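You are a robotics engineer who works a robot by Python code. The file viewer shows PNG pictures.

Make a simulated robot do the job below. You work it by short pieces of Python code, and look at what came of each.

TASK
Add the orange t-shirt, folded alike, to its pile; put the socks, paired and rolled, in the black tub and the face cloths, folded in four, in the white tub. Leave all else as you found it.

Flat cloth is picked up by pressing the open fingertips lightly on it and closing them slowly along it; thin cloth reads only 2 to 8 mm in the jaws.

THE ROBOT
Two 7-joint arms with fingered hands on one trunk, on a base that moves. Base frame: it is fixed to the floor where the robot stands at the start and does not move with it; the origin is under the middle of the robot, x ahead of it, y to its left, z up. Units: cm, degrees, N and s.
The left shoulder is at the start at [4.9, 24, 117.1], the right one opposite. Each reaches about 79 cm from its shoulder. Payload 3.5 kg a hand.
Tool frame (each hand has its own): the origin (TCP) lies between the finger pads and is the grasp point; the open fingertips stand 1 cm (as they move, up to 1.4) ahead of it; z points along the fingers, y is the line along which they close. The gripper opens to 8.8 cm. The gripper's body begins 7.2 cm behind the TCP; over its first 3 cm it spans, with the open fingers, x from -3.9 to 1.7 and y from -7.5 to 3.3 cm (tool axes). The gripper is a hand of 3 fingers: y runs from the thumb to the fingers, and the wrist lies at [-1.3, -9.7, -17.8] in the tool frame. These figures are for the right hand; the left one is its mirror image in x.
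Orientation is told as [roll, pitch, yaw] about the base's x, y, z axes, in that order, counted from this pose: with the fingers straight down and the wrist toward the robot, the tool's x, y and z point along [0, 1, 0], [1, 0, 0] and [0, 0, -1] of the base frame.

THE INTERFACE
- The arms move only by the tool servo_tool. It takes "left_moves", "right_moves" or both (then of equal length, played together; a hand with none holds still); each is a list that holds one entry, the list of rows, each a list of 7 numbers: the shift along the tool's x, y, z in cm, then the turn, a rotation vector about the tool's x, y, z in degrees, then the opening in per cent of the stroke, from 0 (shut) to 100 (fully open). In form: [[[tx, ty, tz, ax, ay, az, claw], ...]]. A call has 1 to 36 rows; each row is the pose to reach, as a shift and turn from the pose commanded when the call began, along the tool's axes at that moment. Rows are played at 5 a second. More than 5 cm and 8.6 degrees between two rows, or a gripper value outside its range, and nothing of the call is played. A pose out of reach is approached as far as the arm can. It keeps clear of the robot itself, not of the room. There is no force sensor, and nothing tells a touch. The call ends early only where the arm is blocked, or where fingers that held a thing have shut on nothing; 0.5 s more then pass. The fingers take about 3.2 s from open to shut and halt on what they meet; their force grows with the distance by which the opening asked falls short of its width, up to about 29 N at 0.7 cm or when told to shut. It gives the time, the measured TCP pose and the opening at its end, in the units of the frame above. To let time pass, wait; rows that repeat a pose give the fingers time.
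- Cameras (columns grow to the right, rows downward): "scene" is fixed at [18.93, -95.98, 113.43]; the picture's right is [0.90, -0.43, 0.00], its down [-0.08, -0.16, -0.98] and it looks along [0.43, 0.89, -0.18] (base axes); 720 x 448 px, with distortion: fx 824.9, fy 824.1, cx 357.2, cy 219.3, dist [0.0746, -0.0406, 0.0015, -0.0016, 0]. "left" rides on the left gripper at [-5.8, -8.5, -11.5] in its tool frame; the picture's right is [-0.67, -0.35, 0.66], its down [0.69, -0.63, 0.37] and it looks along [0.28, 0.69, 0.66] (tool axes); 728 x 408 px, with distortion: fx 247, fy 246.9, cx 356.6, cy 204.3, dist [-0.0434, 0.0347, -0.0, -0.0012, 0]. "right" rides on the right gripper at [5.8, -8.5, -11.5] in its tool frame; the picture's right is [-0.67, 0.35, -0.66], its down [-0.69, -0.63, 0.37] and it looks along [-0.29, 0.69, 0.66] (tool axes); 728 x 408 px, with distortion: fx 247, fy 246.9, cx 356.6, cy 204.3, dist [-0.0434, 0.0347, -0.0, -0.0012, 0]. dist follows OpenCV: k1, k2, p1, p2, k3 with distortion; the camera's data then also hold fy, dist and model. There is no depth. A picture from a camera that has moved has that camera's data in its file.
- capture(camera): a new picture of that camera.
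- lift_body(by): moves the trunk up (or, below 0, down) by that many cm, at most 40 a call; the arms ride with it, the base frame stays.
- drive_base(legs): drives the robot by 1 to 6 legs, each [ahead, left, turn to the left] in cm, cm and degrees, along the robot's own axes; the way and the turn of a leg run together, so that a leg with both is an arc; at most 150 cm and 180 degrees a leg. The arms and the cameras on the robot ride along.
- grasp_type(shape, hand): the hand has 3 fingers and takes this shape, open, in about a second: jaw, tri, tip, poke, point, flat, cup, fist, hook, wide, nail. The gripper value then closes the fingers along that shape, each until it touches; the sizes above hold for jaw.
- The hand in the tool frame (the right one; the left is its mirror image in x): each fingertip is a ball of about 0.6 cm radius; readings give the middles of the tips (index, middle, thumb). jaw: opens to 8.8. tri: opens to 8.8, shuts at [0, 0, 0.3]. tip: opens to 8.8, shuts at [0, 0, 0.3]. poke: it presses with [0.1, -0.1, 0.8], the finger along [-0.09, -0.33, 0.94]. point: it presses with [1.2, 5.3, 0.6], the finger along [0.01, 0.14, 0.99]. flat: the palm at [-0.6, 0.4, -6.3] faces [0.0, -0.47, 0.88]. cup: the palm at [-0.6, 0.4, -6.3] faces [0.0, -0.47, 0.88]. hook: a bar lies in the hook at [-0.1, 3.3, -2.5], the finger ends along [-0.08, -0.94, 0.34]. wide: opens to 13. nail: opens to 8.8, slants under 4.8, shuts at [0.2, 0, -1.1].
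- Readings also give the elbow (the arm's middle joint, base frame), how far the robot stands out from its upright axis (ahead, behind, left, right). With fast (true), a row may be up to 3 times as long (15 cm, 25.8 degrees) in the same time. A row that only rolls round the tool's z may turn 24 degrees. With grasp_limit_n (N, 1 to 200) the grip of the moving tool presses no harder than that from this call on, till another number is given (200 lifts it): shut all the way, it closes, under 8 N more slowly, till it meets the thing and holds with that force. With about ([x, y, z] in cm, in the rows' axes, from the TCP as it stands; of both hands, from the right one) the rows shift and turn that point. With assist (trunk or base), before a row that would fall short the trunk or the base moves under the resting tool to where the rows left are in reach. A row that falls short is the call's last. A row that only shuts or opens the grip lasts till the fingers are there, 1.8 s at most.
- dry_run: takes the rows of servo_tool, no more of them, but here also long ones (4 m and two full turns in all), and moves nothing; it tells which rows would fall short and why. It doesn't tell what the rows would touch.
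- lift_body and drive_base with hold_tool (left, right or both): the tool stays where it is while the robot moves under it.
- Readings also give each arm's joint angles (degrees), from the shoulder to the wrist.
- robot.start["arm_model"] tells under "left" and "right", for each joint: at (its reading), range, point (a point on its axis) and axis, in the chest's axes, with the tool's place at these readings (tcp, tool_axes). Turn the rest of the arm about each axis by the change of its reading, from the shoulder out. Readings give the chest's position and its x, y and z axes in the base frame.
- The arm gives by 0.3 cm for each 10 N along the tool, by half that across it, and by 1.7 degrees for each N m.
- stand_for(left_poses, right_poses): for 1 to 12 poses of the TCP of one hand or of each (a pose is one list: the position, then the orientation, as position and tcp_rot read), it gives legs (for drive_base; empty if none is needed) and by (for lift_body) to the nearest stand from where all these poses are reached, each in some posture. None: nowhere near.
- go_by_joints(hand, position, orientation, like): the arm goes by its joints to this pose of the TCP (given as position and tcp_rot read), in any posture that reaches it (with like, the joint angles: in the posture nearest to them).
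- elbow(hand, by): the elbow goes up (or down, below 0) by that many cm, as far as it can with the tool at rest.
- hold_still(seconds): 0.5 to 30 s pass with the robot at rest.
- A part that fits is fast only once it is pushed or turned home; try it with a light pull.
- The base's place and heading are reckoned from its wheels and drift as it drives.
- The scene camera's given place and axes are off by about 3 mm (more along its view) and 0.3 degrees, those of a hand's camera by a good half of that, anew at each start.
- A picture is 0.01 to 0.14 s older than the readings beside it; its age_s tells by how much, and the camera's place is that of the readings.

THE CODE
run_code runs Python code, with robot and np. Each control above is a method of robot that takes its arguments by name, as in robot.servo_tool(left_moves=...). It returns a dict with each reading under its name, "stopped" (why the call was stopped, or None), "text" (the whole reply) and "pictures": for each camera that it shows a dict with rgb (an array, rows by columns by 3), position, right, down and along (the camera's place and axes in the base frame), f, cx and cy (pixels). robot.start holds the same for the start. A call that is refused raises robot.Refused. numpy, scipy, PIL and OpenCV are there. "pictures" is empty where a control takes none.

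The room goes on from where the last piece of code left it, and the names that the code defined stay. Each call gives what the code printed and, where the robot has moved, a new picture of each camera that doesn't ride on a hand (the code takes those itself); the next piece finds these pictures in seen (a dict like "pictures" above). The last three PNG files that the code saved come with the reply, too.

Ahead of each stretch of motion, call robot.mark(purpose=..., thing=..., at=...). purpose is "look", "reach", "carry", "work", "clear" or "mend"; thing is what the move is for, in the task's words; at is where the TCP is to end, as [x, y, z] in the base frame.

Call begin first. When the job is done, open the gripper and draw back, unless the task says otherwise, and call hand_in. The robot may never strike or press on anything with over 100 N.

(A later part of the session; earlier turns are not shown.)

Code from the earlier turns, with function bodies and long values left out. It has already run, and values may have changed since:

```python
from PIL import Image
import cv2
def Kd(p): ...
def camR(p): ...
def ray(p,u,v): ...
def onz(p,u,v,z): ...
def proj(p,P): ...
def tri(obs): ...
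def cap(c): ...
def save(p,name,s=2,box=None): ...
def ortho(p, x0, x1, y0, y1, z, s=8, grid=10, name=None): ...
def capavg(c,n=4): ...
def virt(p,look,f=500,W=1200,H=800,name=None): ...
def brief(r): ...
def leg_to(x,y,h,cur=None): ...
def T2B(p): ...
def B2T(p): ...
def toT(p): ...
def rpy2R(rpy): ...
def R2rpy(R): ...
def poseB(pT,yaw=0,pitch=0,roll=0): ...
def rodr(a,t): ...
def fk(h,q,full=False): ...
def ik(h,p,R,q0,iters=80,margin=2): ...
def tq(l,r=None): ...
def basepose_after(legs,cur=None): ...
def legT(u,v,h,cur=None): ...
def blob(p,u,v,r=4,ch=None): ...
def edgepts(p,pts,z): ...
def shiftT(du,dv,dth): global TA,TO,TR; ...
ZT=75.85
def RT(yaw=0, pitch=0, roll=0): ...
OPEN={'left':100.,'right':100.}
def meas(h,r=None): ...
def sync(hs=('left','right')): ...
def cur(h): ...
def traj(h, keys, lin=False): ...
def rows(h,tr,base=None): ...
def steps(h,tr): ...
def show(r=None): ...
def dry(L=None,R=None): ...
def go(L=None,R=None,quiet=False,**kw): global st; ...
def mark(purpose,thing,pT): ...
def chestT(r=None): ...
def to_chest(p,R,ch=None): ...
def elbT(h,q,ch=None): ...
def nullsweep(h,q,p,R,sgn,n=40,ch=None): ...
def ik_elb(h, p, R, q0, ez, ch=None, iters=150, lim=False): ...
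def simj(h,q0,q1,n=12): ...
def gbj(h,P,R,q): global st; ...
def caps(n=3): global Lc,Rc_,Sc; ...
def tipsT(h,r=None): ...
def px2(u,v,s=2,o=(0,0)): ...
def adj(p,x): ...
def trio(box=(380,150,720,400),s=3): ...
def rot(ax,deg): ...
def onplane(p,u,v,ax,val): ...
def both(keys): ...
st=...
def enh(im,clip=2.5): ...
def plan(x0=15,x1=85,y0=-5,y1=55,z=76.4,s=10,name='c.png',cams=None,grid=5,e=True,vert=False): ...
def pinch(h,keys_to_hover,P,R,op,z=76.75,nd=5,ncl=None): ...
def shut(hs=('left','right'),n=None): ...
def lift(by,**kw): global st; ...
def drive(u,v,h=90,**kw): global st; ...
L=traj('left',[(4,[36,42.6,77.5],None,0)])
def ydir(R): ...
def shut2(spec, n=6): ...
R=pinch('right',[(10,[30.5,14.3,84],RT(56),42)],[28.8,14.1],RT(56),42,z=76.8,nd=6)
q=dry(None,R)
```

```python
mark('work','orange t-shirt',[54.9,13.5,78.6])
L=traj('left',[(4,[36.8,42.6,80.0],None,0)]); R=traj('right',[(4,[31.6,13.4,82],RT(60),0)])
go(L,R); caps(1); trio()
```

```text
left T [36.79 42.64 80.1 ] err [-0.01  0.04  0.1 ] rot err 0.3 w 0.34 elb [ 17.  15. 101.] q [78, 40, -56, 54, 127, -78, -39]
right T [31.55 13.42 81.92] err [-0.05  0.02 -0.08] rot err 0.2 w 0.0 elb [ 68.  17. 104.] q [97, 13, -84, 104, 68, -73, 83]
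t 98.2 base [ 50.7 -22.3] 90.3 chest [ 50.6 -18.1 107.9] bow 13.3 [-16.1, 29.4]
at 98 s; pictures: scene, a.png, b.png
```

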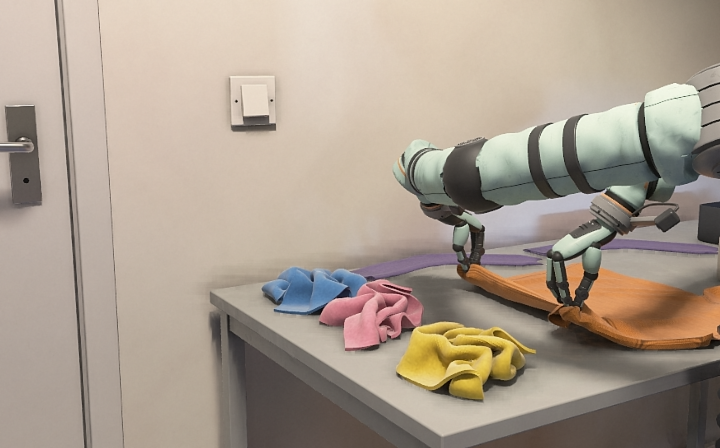

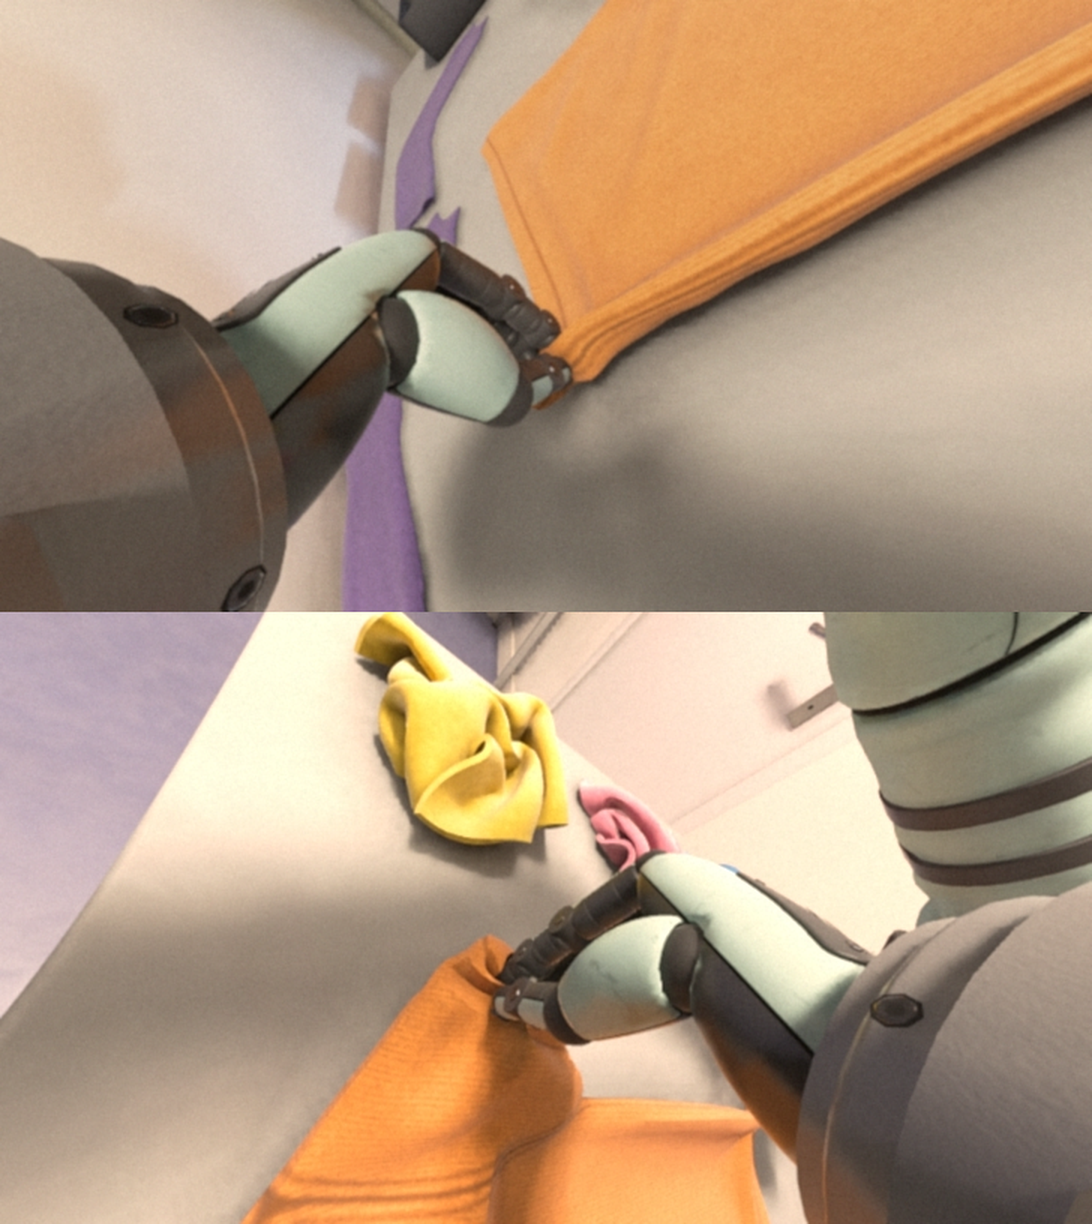

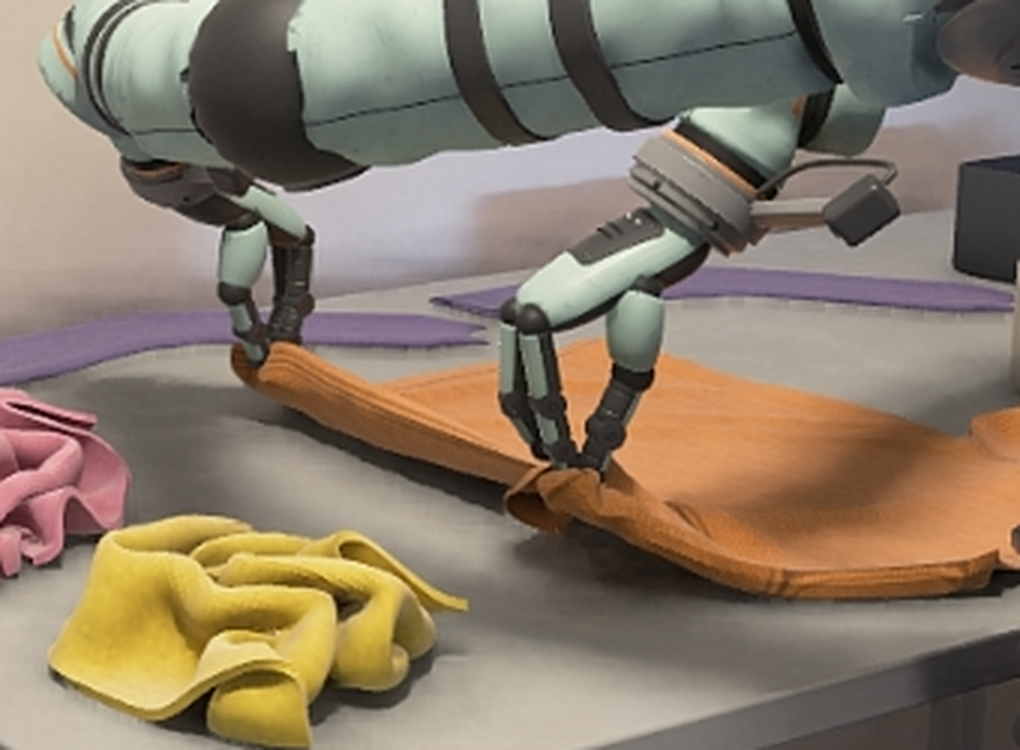

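```python
L=traj('left',[(6,[42.0,42.6,82.6],rot('v',15)@RT(-83),0),(12,[47.3,42.6,80.4],rot('v',28)@RT(-85),0),(15,[48.6,42.6,78.7],rot('v',32)@RT(-85),0)])
R=traj('right',[(6,[41.5,13.5,87.5],rot('v',10)@RT(75),0),(12,[52.3,13.5,82],rot('v',20)@RT(92),0),(15,[54.7,13.5,78.8],rot('v',22)@RT(97),0)])
q=dry(L,R)
if 'every row is in reach' in q['text']:
    go(L,R); caps(2); trio(); plan(25,75,-5,50,77.3,s=12)
```

```text
left (np.float64(1.2), np.float64(2.5)) 15
right (np.float64(2.3), np.float64(3.3)) 15
left hand would fall short: row 13, 14, 15 (row 13: the arm is stretched; short by 0.8 cm and 1.0 degrees; the last pose is in reach with the trunk moved by -10.0 cm; with assist the robot looks for a place from which the rows are in reach)
left fingertips at the last pose, as now bent (base frame): [[109.6, 18.5, 78.2], [109.4, 19.8, 78.3], [109.1, 18.9, 78.8]]
right fingertips at the last pose, as now bent (base frame): [[116.8, -10.2, 78.5], [116.9, -8.6, 78.5], [117.7, -9.6, 78.3]]
at 98 s; pictures: scene
```

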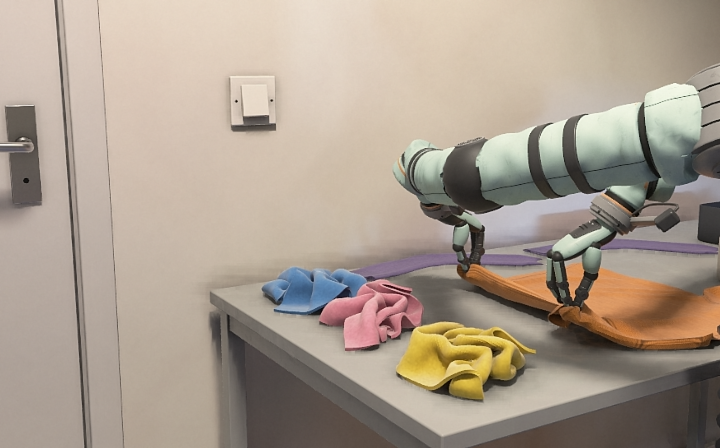

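```python
L=traj('left',[(6,[42.0,42.6,82.6],rot('u',8)@rot('v',14)@RT(-82),0),(12,[47.3,42.6,80.4],rot('u',15)@rot('v',26)@RT(-83),0),(15,[48.6,42.6,78.7],rot('u',16)@rot('v',30)@RT(-83),0)])
q=dry(L,R)
if 'every row is in reach' in q['text']:
    go(L,R); caps(2); trio(); plan(25,75,-5,50,77.3,s=12)
```

```text
left (np.float64(1.2), np.float64(2.7)) 15
right (np.float64(2.3), np.float64(3.3)) 15
every row is in reach
left fingertips at the last pose, as now bent (base frame): [[109.6, 18.7, 78.1], [109.4, 19.9, 78.6], [109.1, 18.9, 78.8]]
right fingertips at the last pose, as now bent (base frame): [[116.8, -10.2, 78.5], [116.9, -8.6, 78.5], [117.7, -9.6, 78.3]]
left T [48.69 42.67 78.73] err [0.09 0.07 0.03] rot err 0.2 w 0.31 elb [ 28.  18. 103.] q [92, 22, -76, 56, 92, -75, -7]
right T [54.71 13.47 78.79] err [ 0.01 -0.03 -0.01] rot err 0.0 w 0.0 elb [ 96.   8. 102.] q [71, 65, -84, 125, 116, -21, -49]
t 102.4 base [ 50.7 -22.3] 90.3 chest [ 50.8 -18.  107.8] bow 13.4 [-16.1, 29.4]
at 102 s; pictures: scene, a.png, b.png, c.png
```

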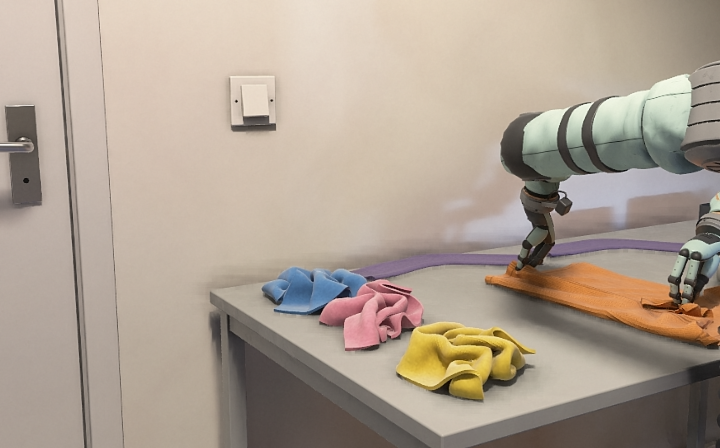

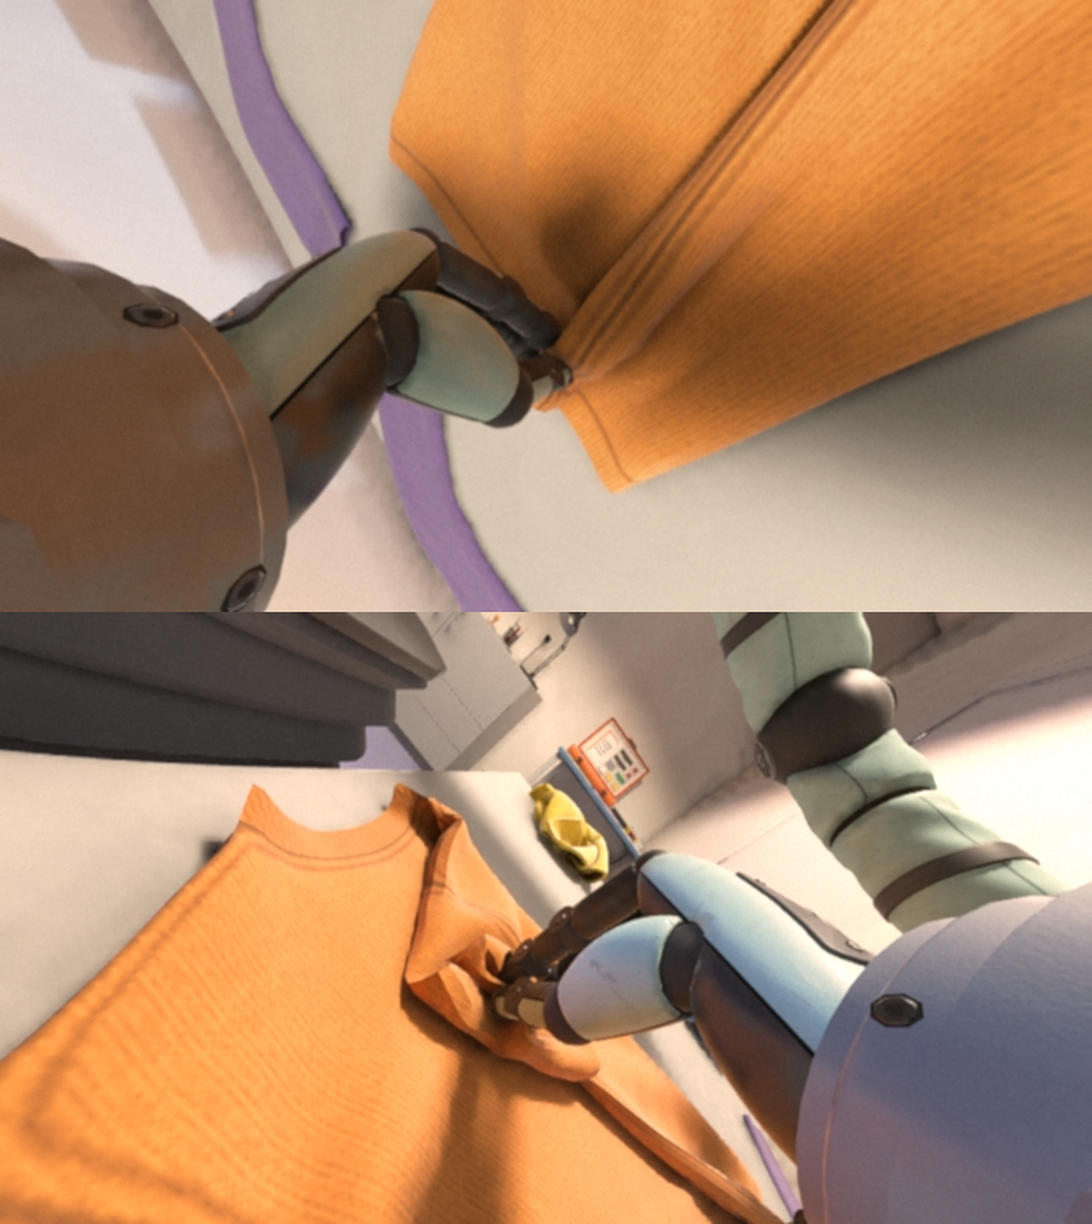

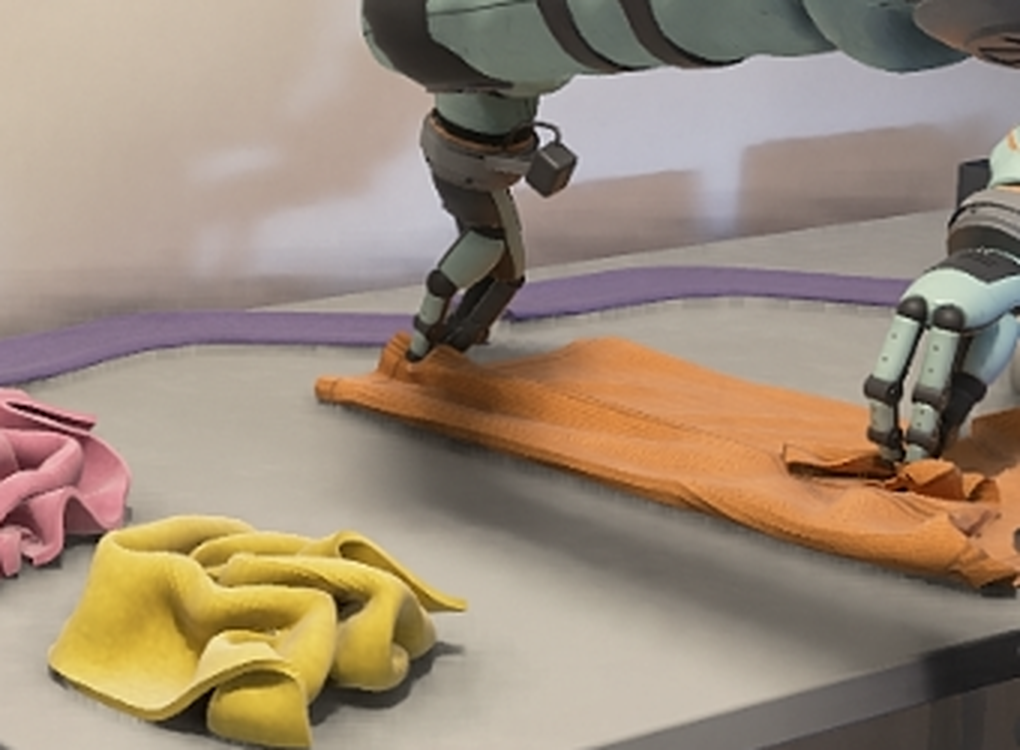

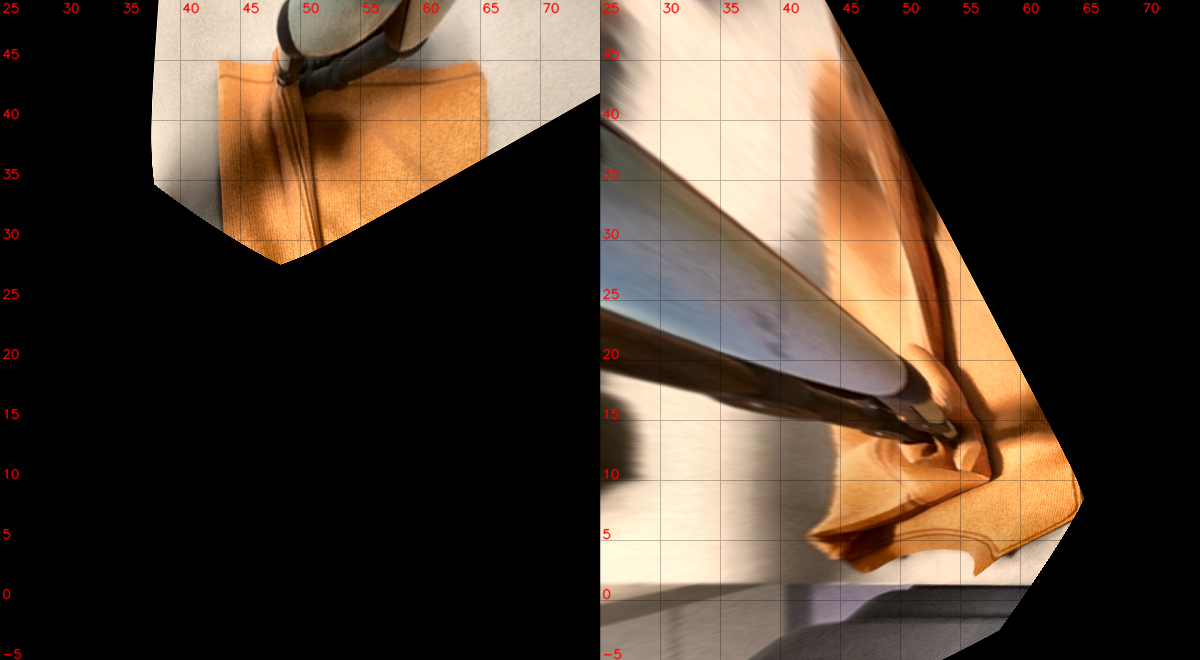

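```python
mark('clear','orange t-shirt',[45,20,97])
L=traj('left',[(3,[47.8,42.6,78.4],None,0),(6,[48.2,42.6,78.7],None,22),(9,[50,42,82],None,30),(21,[40,19,98],RT(-40,-15),42)])
R=traj('right',[(3,[52.8,13.5,78.6],None,0),(6,[53.4,13.5,78.8],None,22),(9,[56.5,13.8,81.5],None,30),(21,[68,27,97],RT(55,-10),42)])
q=dry(L,R)
if 'every row is in reach' in q['text']:
    go(L,R); caps(3); trio(); plan(30,80,-2,50,77,s=14)
```

```text
left (np.float64(4.0), np.float64(3.9)) 21
right (np.float64(2.6), np.float64(4.4)) 21
every row is in reach
left fingertips at the last pose, as now bent (base frame): [[103.0, -5.0, 97.6], [101.9, -4.3, 97.7], [102.2, -5.2, 98.1]]
right fingertips at the last pose, as now bent (base frame): [[129.0, 4.5, 96.5], [130.1, 5.6, 96.7], [130.1, 4.4, 96.8]]
left T [39.93 18.98 98.09] err [-0.07 -0.02  0.09] rot err 0.2 w 3.58 elb [  8.   9. 118.] q [108, 71, -73, 129, 119, -86, 69]
right T [67.89 26.94 97.04] err [-0.11 -0.06  0.04] rot err 0.2 w 3.56 elb [ 96.   6. 120.] q [118, 79, -96, 114, 126, -62, 17]
t 108.2 base [ 50.7 -22.3] 90.3 chest [ 50.7 -18.2 107.9] bow 13.2 [-16.1, 29.4]
at 108 s; pictures: scene, a.png, b.png, c.png
```

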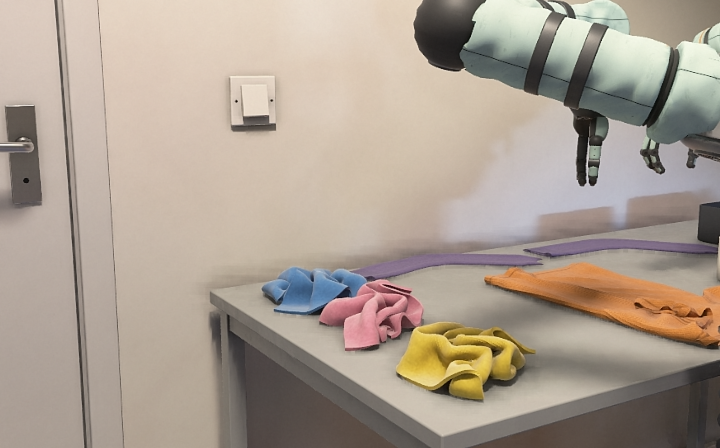

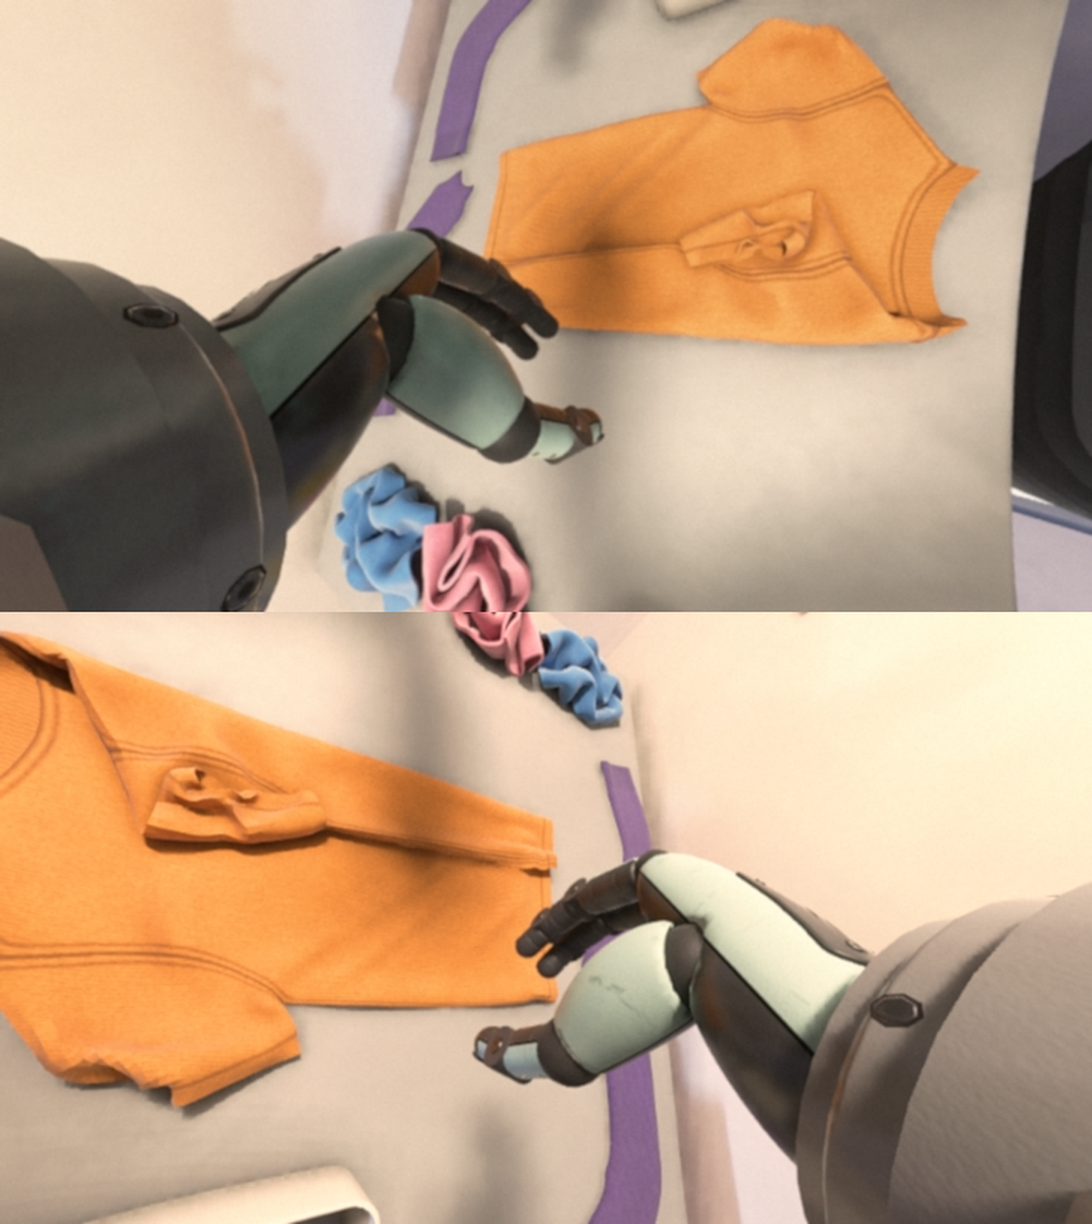

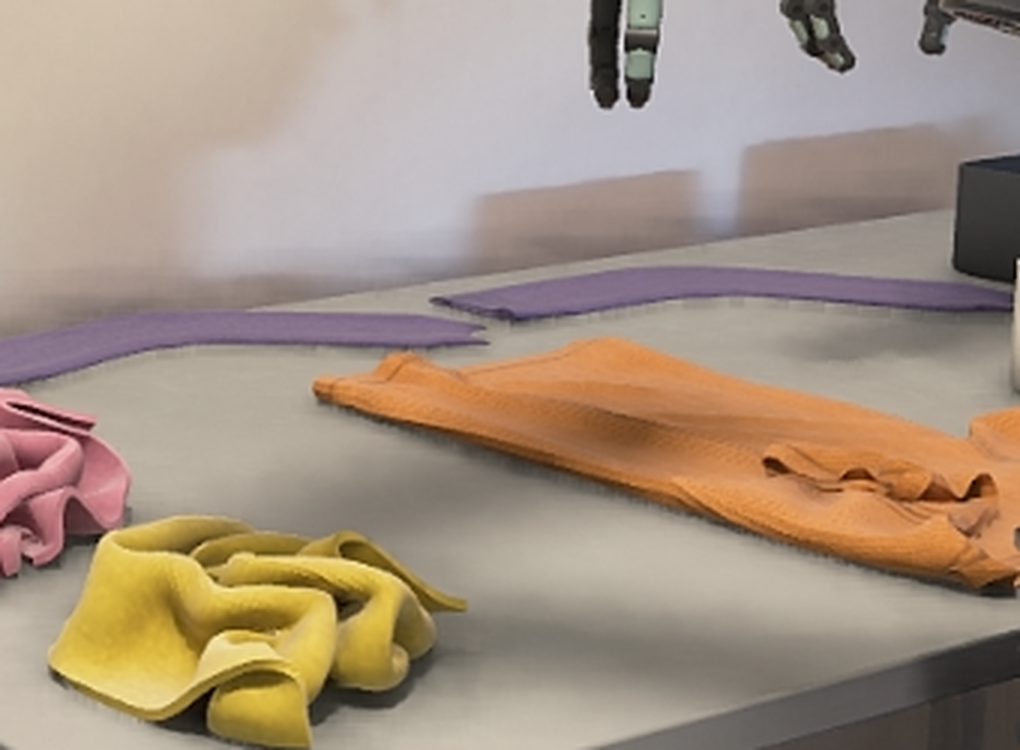

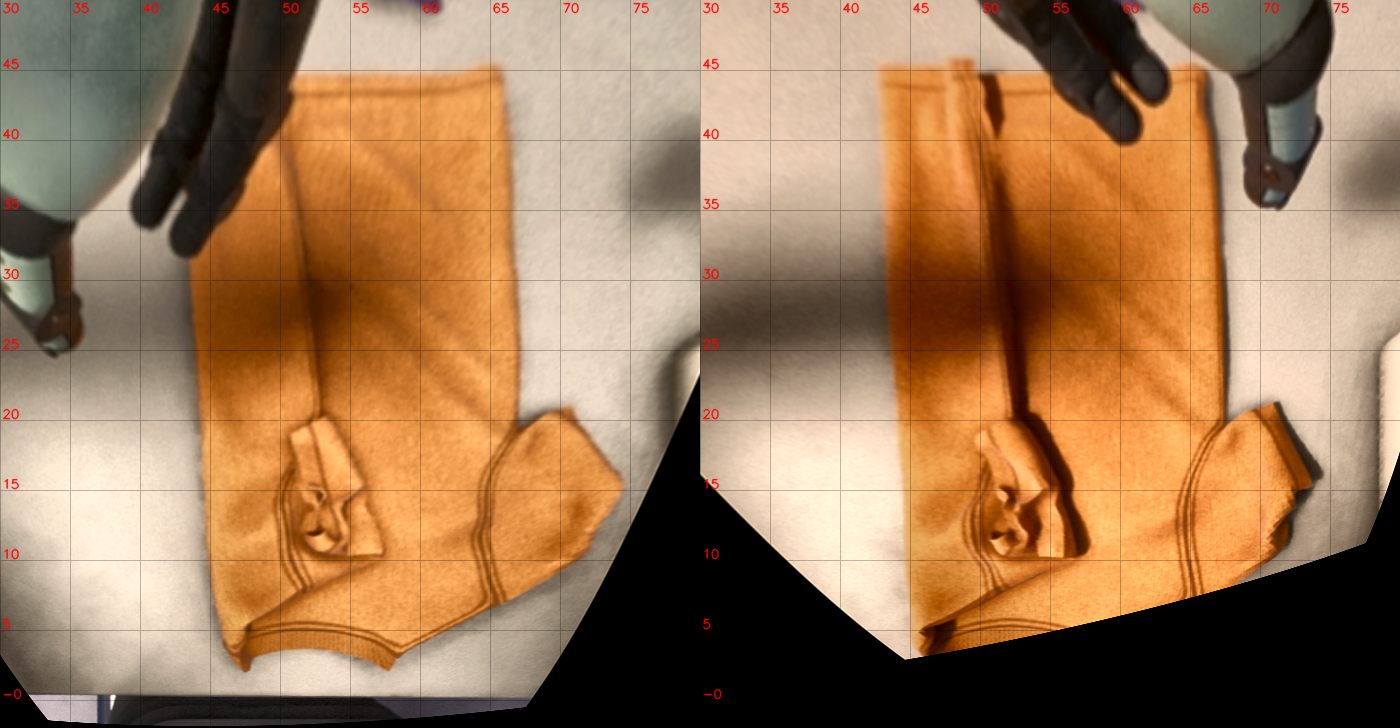

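```python
import matplotlib; matplotlib.use('Agg')
```

```text
Traceback (most recent call last):
  File "code43", line 2, in <module>
    import matplotlib; matplotlib.use('Agg')
    ^^^^^^^^^^^^^^^^^
ModuleNotFoundError: No module named 'matplotlib'
at 108 s; pictures: none, as the robot has not moved
```

```python
def sweep(cams,x0,x1,y0,y1,zs,s=6,win=1.6,name='a.png',zoom=None,zr=None):
    xs=x0+(np.arange(int((x1-x0)*s))+.5)/s; ys=y1-(np.arange(int((y1-y0)*s))+.5)/s
    X,Y=np.meshgrid(xs,ys); G=[]
    for p in cams:
        g=np.log(p['rgb'].astype(np.float32)+10); G.append(g)
    sig=win*s/2.5; bl=lambda a,k=1:cv2.GaussianBlur(a,(0,0),sig*k)
    C=[];cols=[]
    for z in zs:
        ims=[];ok=[]
        for p,g in zip(cams,G):
            uv=proj(p,np.stack([X,Y,np.full_like(X,z)],-1)).astype(np.float32)
            im=cv2.remap(g,uv[...,0],uv[...,1],cv2.INTER_LINEAR,borderMode=cv2.BORDER_REPLICATE)
            H,W=g.shape[:2]; ok.append((uv[...,0]>0)&(uv[...,0]<W-1)&(uv[...,1]>0)&(uv[...,1]<H-1))
            im=cv2.GaussianBlur(im,(0,0),0.12*s); ims.append(im-bl(im))
        c=0;n=0
        for i in range(len(cams)):
            for j in range(i):
                a,b=ims[i],ims[j]
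                ncc=bl((a*b).sum(-1))/np.sqrt((bl((a*a).sum(-1))+2e-5)*(bl((b*b).sum(-1))+2e-5))
                c=c+ncc*(ok[i]&ok[j]); n+=1
        C.append(bl((c/n).astype(np.float32),.6))
    C=np.array(C); k=C.argmax(0); Z=np.array(zs)[k]; Q=C.max(0)
    lo,hi=zr or (zs[0],zs[-1])
    hm=cv2.applyColorMap(np.clip((Z-lo)/(hi-lo)*255,0,255).astype(np.uint8),cv2.COLORMAP_TURBO)[...,::-1].copy(); hm[Q<0.45]//=4
    outs=[]
    for p in cams[:1]:
        uv=proj(p,np.stack([X,Y,Z],-1)).astype(np.float32); outs.append(cv2.remap(enh(p['rgb']),uv[...,0],uv[...,1],cv2.INTER_CUBIC))
    zoom=zoom or 700/len(xs); res=[]
    for im in outs+[hm]:
        im=cv2.resize(im,None,fx=zoom,fy=zoom,interpolation=cv2.INTER_CUBIC); S=s*zoom
        for x in np.arange(np.ceil(x0/5)*5,x1,5): cv2.line(im,(int((x-x0)*S),0),(int((x-x0)*S),im.shape[0]),(90,90,90),1); cv2.putText(im,'%g'%x,(int((x-x0)*S)+2,12),0,.42,(255,0,0),1,cv2.LINE_AA)
        for y in np.arange(np.ceil(y0/5)*5,y1,5): cv2.line(im,(0,int((y1-y)*S)),(im.shape[1],int((y1-y)*S)),(90,90,90),1); cv2.putText(im,'%g'%y,(2,int((y1-y)*S)-2),0,.42,(255,0,0),1,cv2.LINE_AA)
        res.append(im)
    step=max(1,round((x1-x0)/14))
    for x in np.arange(x0+step/2,x1,step):
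        for y in np.arange(y0+step/2,y1,step):
            i,j=min(int((y1-y)*s),Z.shape[0]-1),min(int((x-x0)*s),Z.shape[1]-1)
            if Q[i,j]>0.45: cv2.putText(res[-1],'%.1f'%(Z[i,j]-ZT),(int((x-x0)*S)-12,int((y1-y)*S)+4),0,.42,(255,255,255),1,cv2.LINE_AA)
    Image.fromarray(np.hstack(res)).save(name)
    return xs,ys,Z,Q
caps(6)
_=sweep([Rc_,Lc],42,76,2,26,list(np.arange(75.5,81,.1)),s=8)
plan(46,62,6,22,78,s=44,name='b.png',grid=2)
```

```text
at 108 s; pictures: a.png, b.png
```

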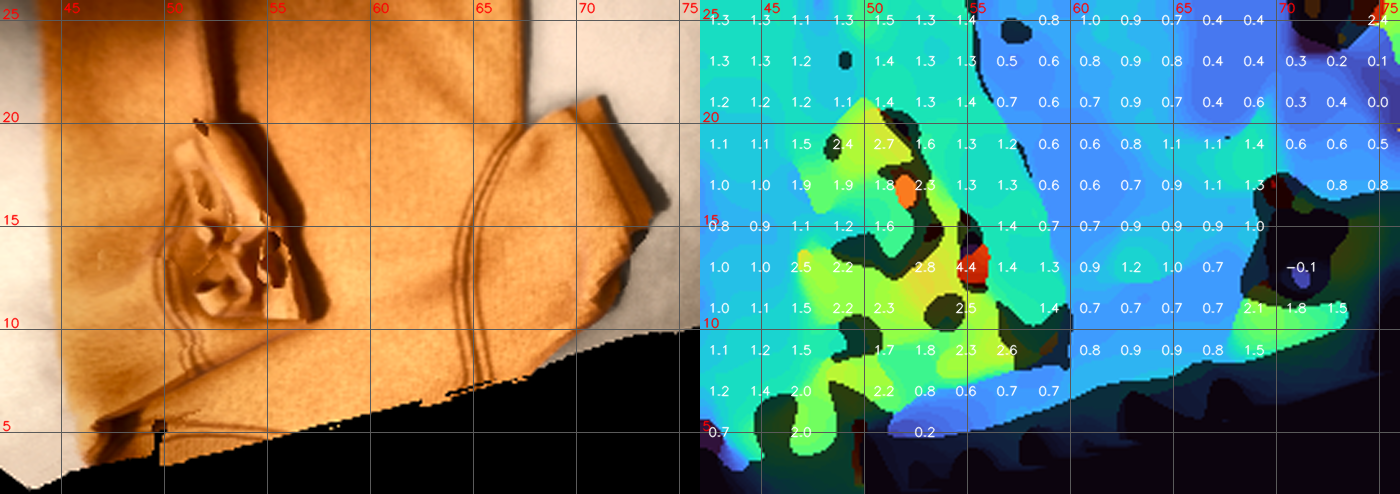

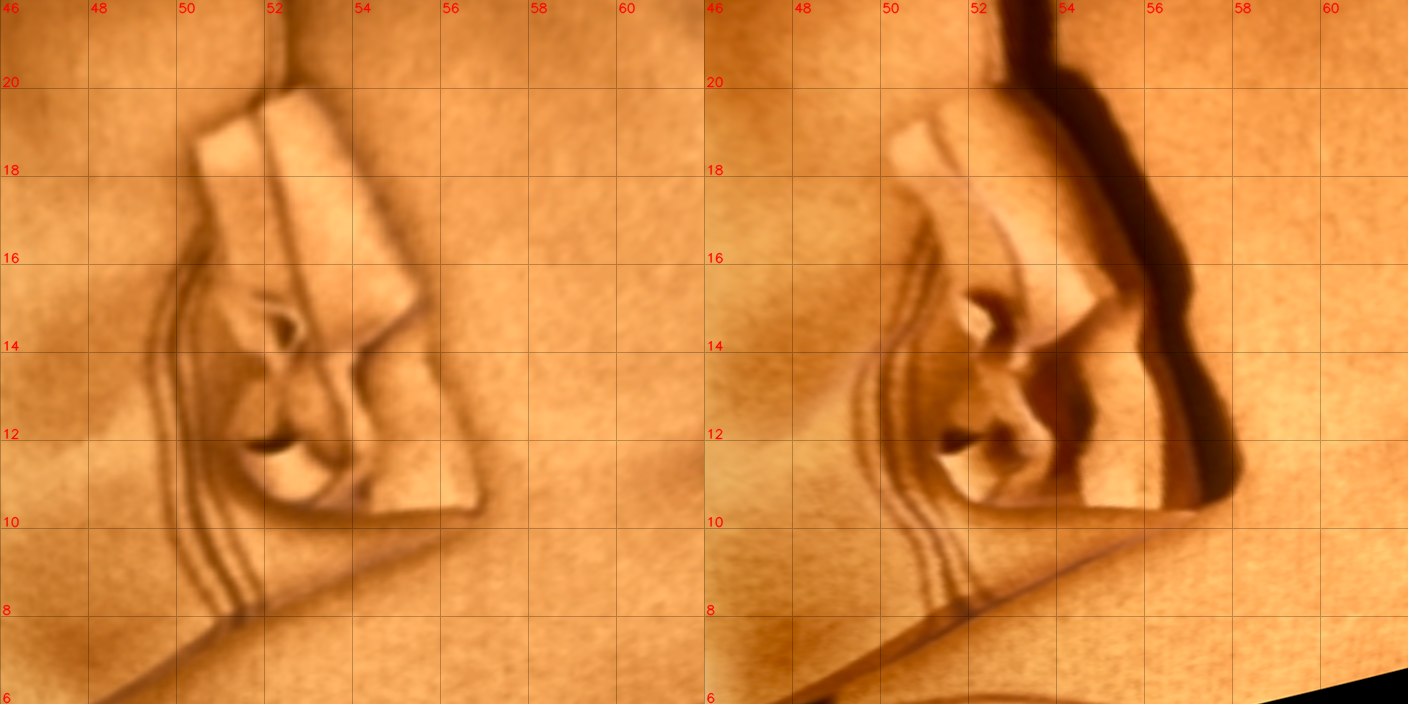

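```python
mark('mend','orange t-shirt',[53,12.6,78.3])
L=pinch('left',[(9,[52,13.2,85],RT(-75),42)],[52.8,12.6],RT(-75),42,z=78.35,nd=5)
q=dry(L,None)
if 'every row is in reach' in q['text']:
    go(L,None); go(traj('left',[(6,None,None,0),(7,None,None,0)]),None,grasp_limit_n=12)
    L=traj('left',[(4,[51.5,12.6,83],None,0),(10,[43,12.6,87.3],None,0)])
    go(L,None); caps(2); trio(); plan(30,80,-2,50,76.7,s=14,cams=[Rc_])
```

```text
left (np.float64(2.6), np.float64(4.2)) 14
every row is in reach
left fingertips at the last pose, as now bent (base frame): [[117.9, -10.3, 78.1], [117.4, -8.9, 78.0], [113.0, -11.3, 78.1]]
left T [52.84 12.59 78.39] err [ 0.04 -0.01  0.04] rot err 0.2 w 3.58 elb [15. 14. 99.] q [75, 44, -78, 128, 66, -64, 49]
right T [67.98 26.91 97.09] err [-0.02 -0.09  0.09] rot err 0.2 w 3.56 elb [ 96.   5. 120.] q [118, 79, -96, 114, 126, -62, 17]
t 111.5 base [ 50.7 -22.3] 90.3 chest [ 50.8 -18.1 107.9] bow 13.2 [-16.1, 29.4]
left T [52.84 12.6  78.41] err [0.04 0.   0.06] rot err 0.2 w 0.78 elb [15. 14. 99.] q [76, 44, -78, 128, 66, -64, 49]
right T [67.98 26.92 97.09] err [-0.02 -0.08  0.09] rot err 0.2 w 3.56 elb [ 96.   6. 120.] q [118, 79, -96, 114, 126, -62, 17]
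t 113.6 base [ 50.7 -22.3] 90.3 chest [ 50.8 -18.1 107.9] bow 13.2 [-16.1, 29.4]
left T [43.01 12.64 87.37] err [0.01 0.04 0.07] rot err 0.2 w 0.59 elb [  5.   8. 108.] q [82, 71, -71, 142, 88, -57, 35]
right T [67.93 26.9  97.11] err [-0.07 -0.1   0.11] rot err 0.2 w 3.56 elb [ 96.   6. 120.] q [118, 79, -96, 114, 126, -62, 17]
t 116.7 base [ 50.7 -22.3] 90.3 chest [ 50.7 -18.2 107.9] bow 13.2 [-16.1, 29.4]
at 117 s; pictures: scene, a.png, b.png, c.png
```

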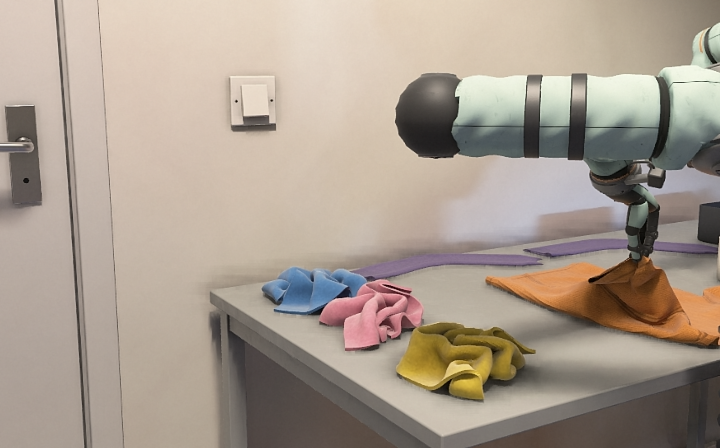

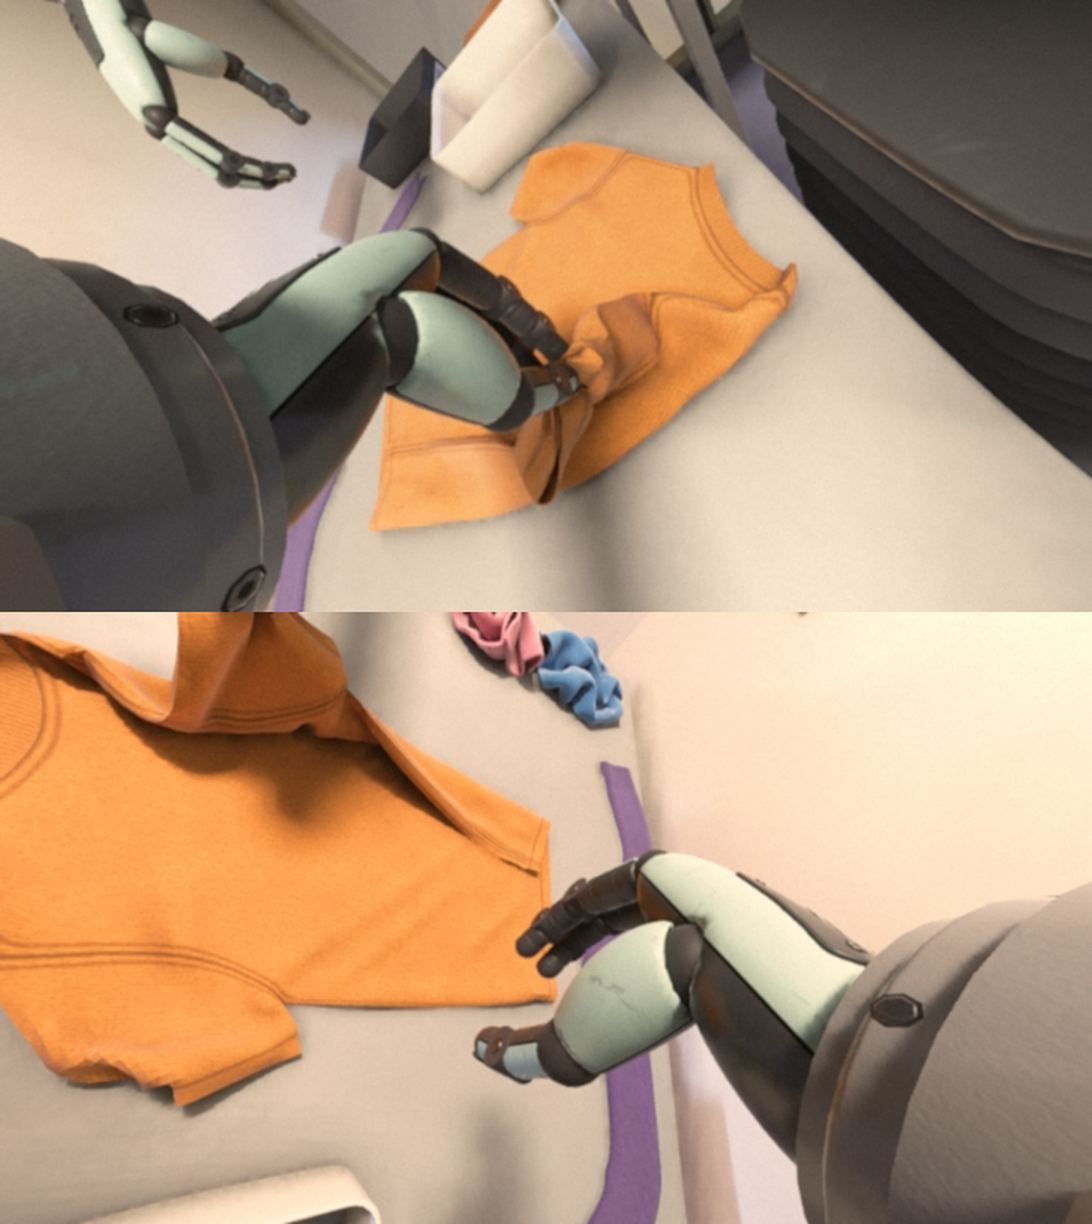

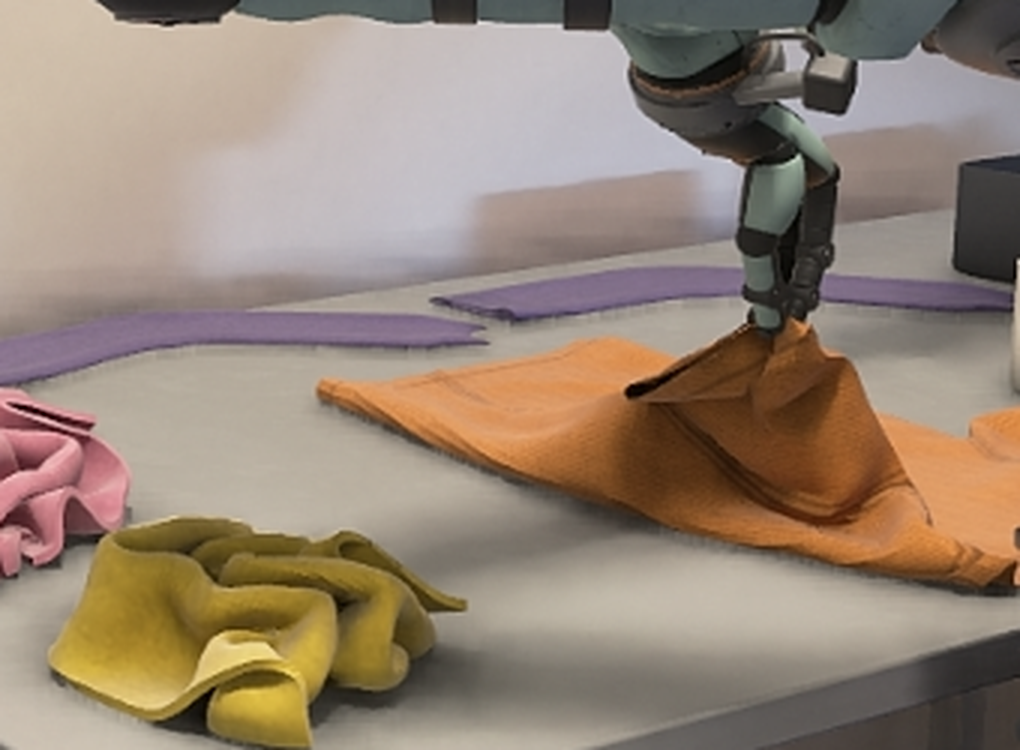

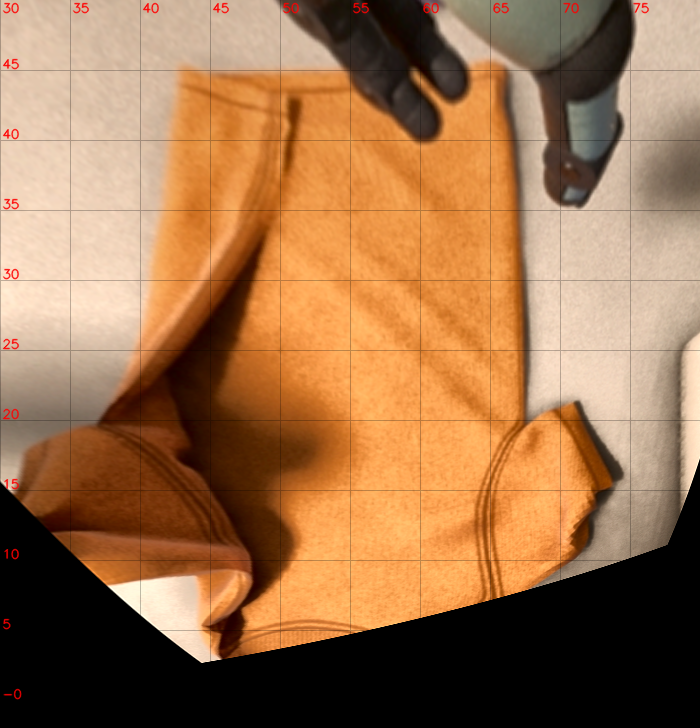

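```python
L=traj('left',[(7,[33.5,12.0,85.5],rot('u',-12)@rot('v',10)@RT(-88),0)])
q=dry(L,None)
if 'every row is in reach' in q['text']:
    go(L,None); caps(2); trio(); plan(25,75,-2,50,76.7,s=14)
```

```text
left (np.float64(1.4), np.float64(3.0)) 7
every row is in reach
left fingertips at the last pose, as now bent (base frame): [[97.0, -12.9, 85.2], [96.7, -11.6, 85.1], [95.7, -12.7, 85.6]]
left T [33.52 12.04 85.57] err [0.02 0.04 0.07] rot err 0.3 w 0.59 elb [  2.   4. 110.] q [80, 81, -73, 132, 127, -67, -6]
right T [67.9  26.9  97.11] err [-0.1  -0.1   0.11] rot err 0.2 w 3.56 elb [ 96.   6. 120.] q [118, 79, -96, 114, 126, -62, 17]
t 118.4 base [ 50.7 -22.3] 90.3 chest [ 50.7 -18.2 107.9] bow 13.2 [-16.1, 29.4]
at 119 s; pictures: scene, a.png, b.png, c.png
```

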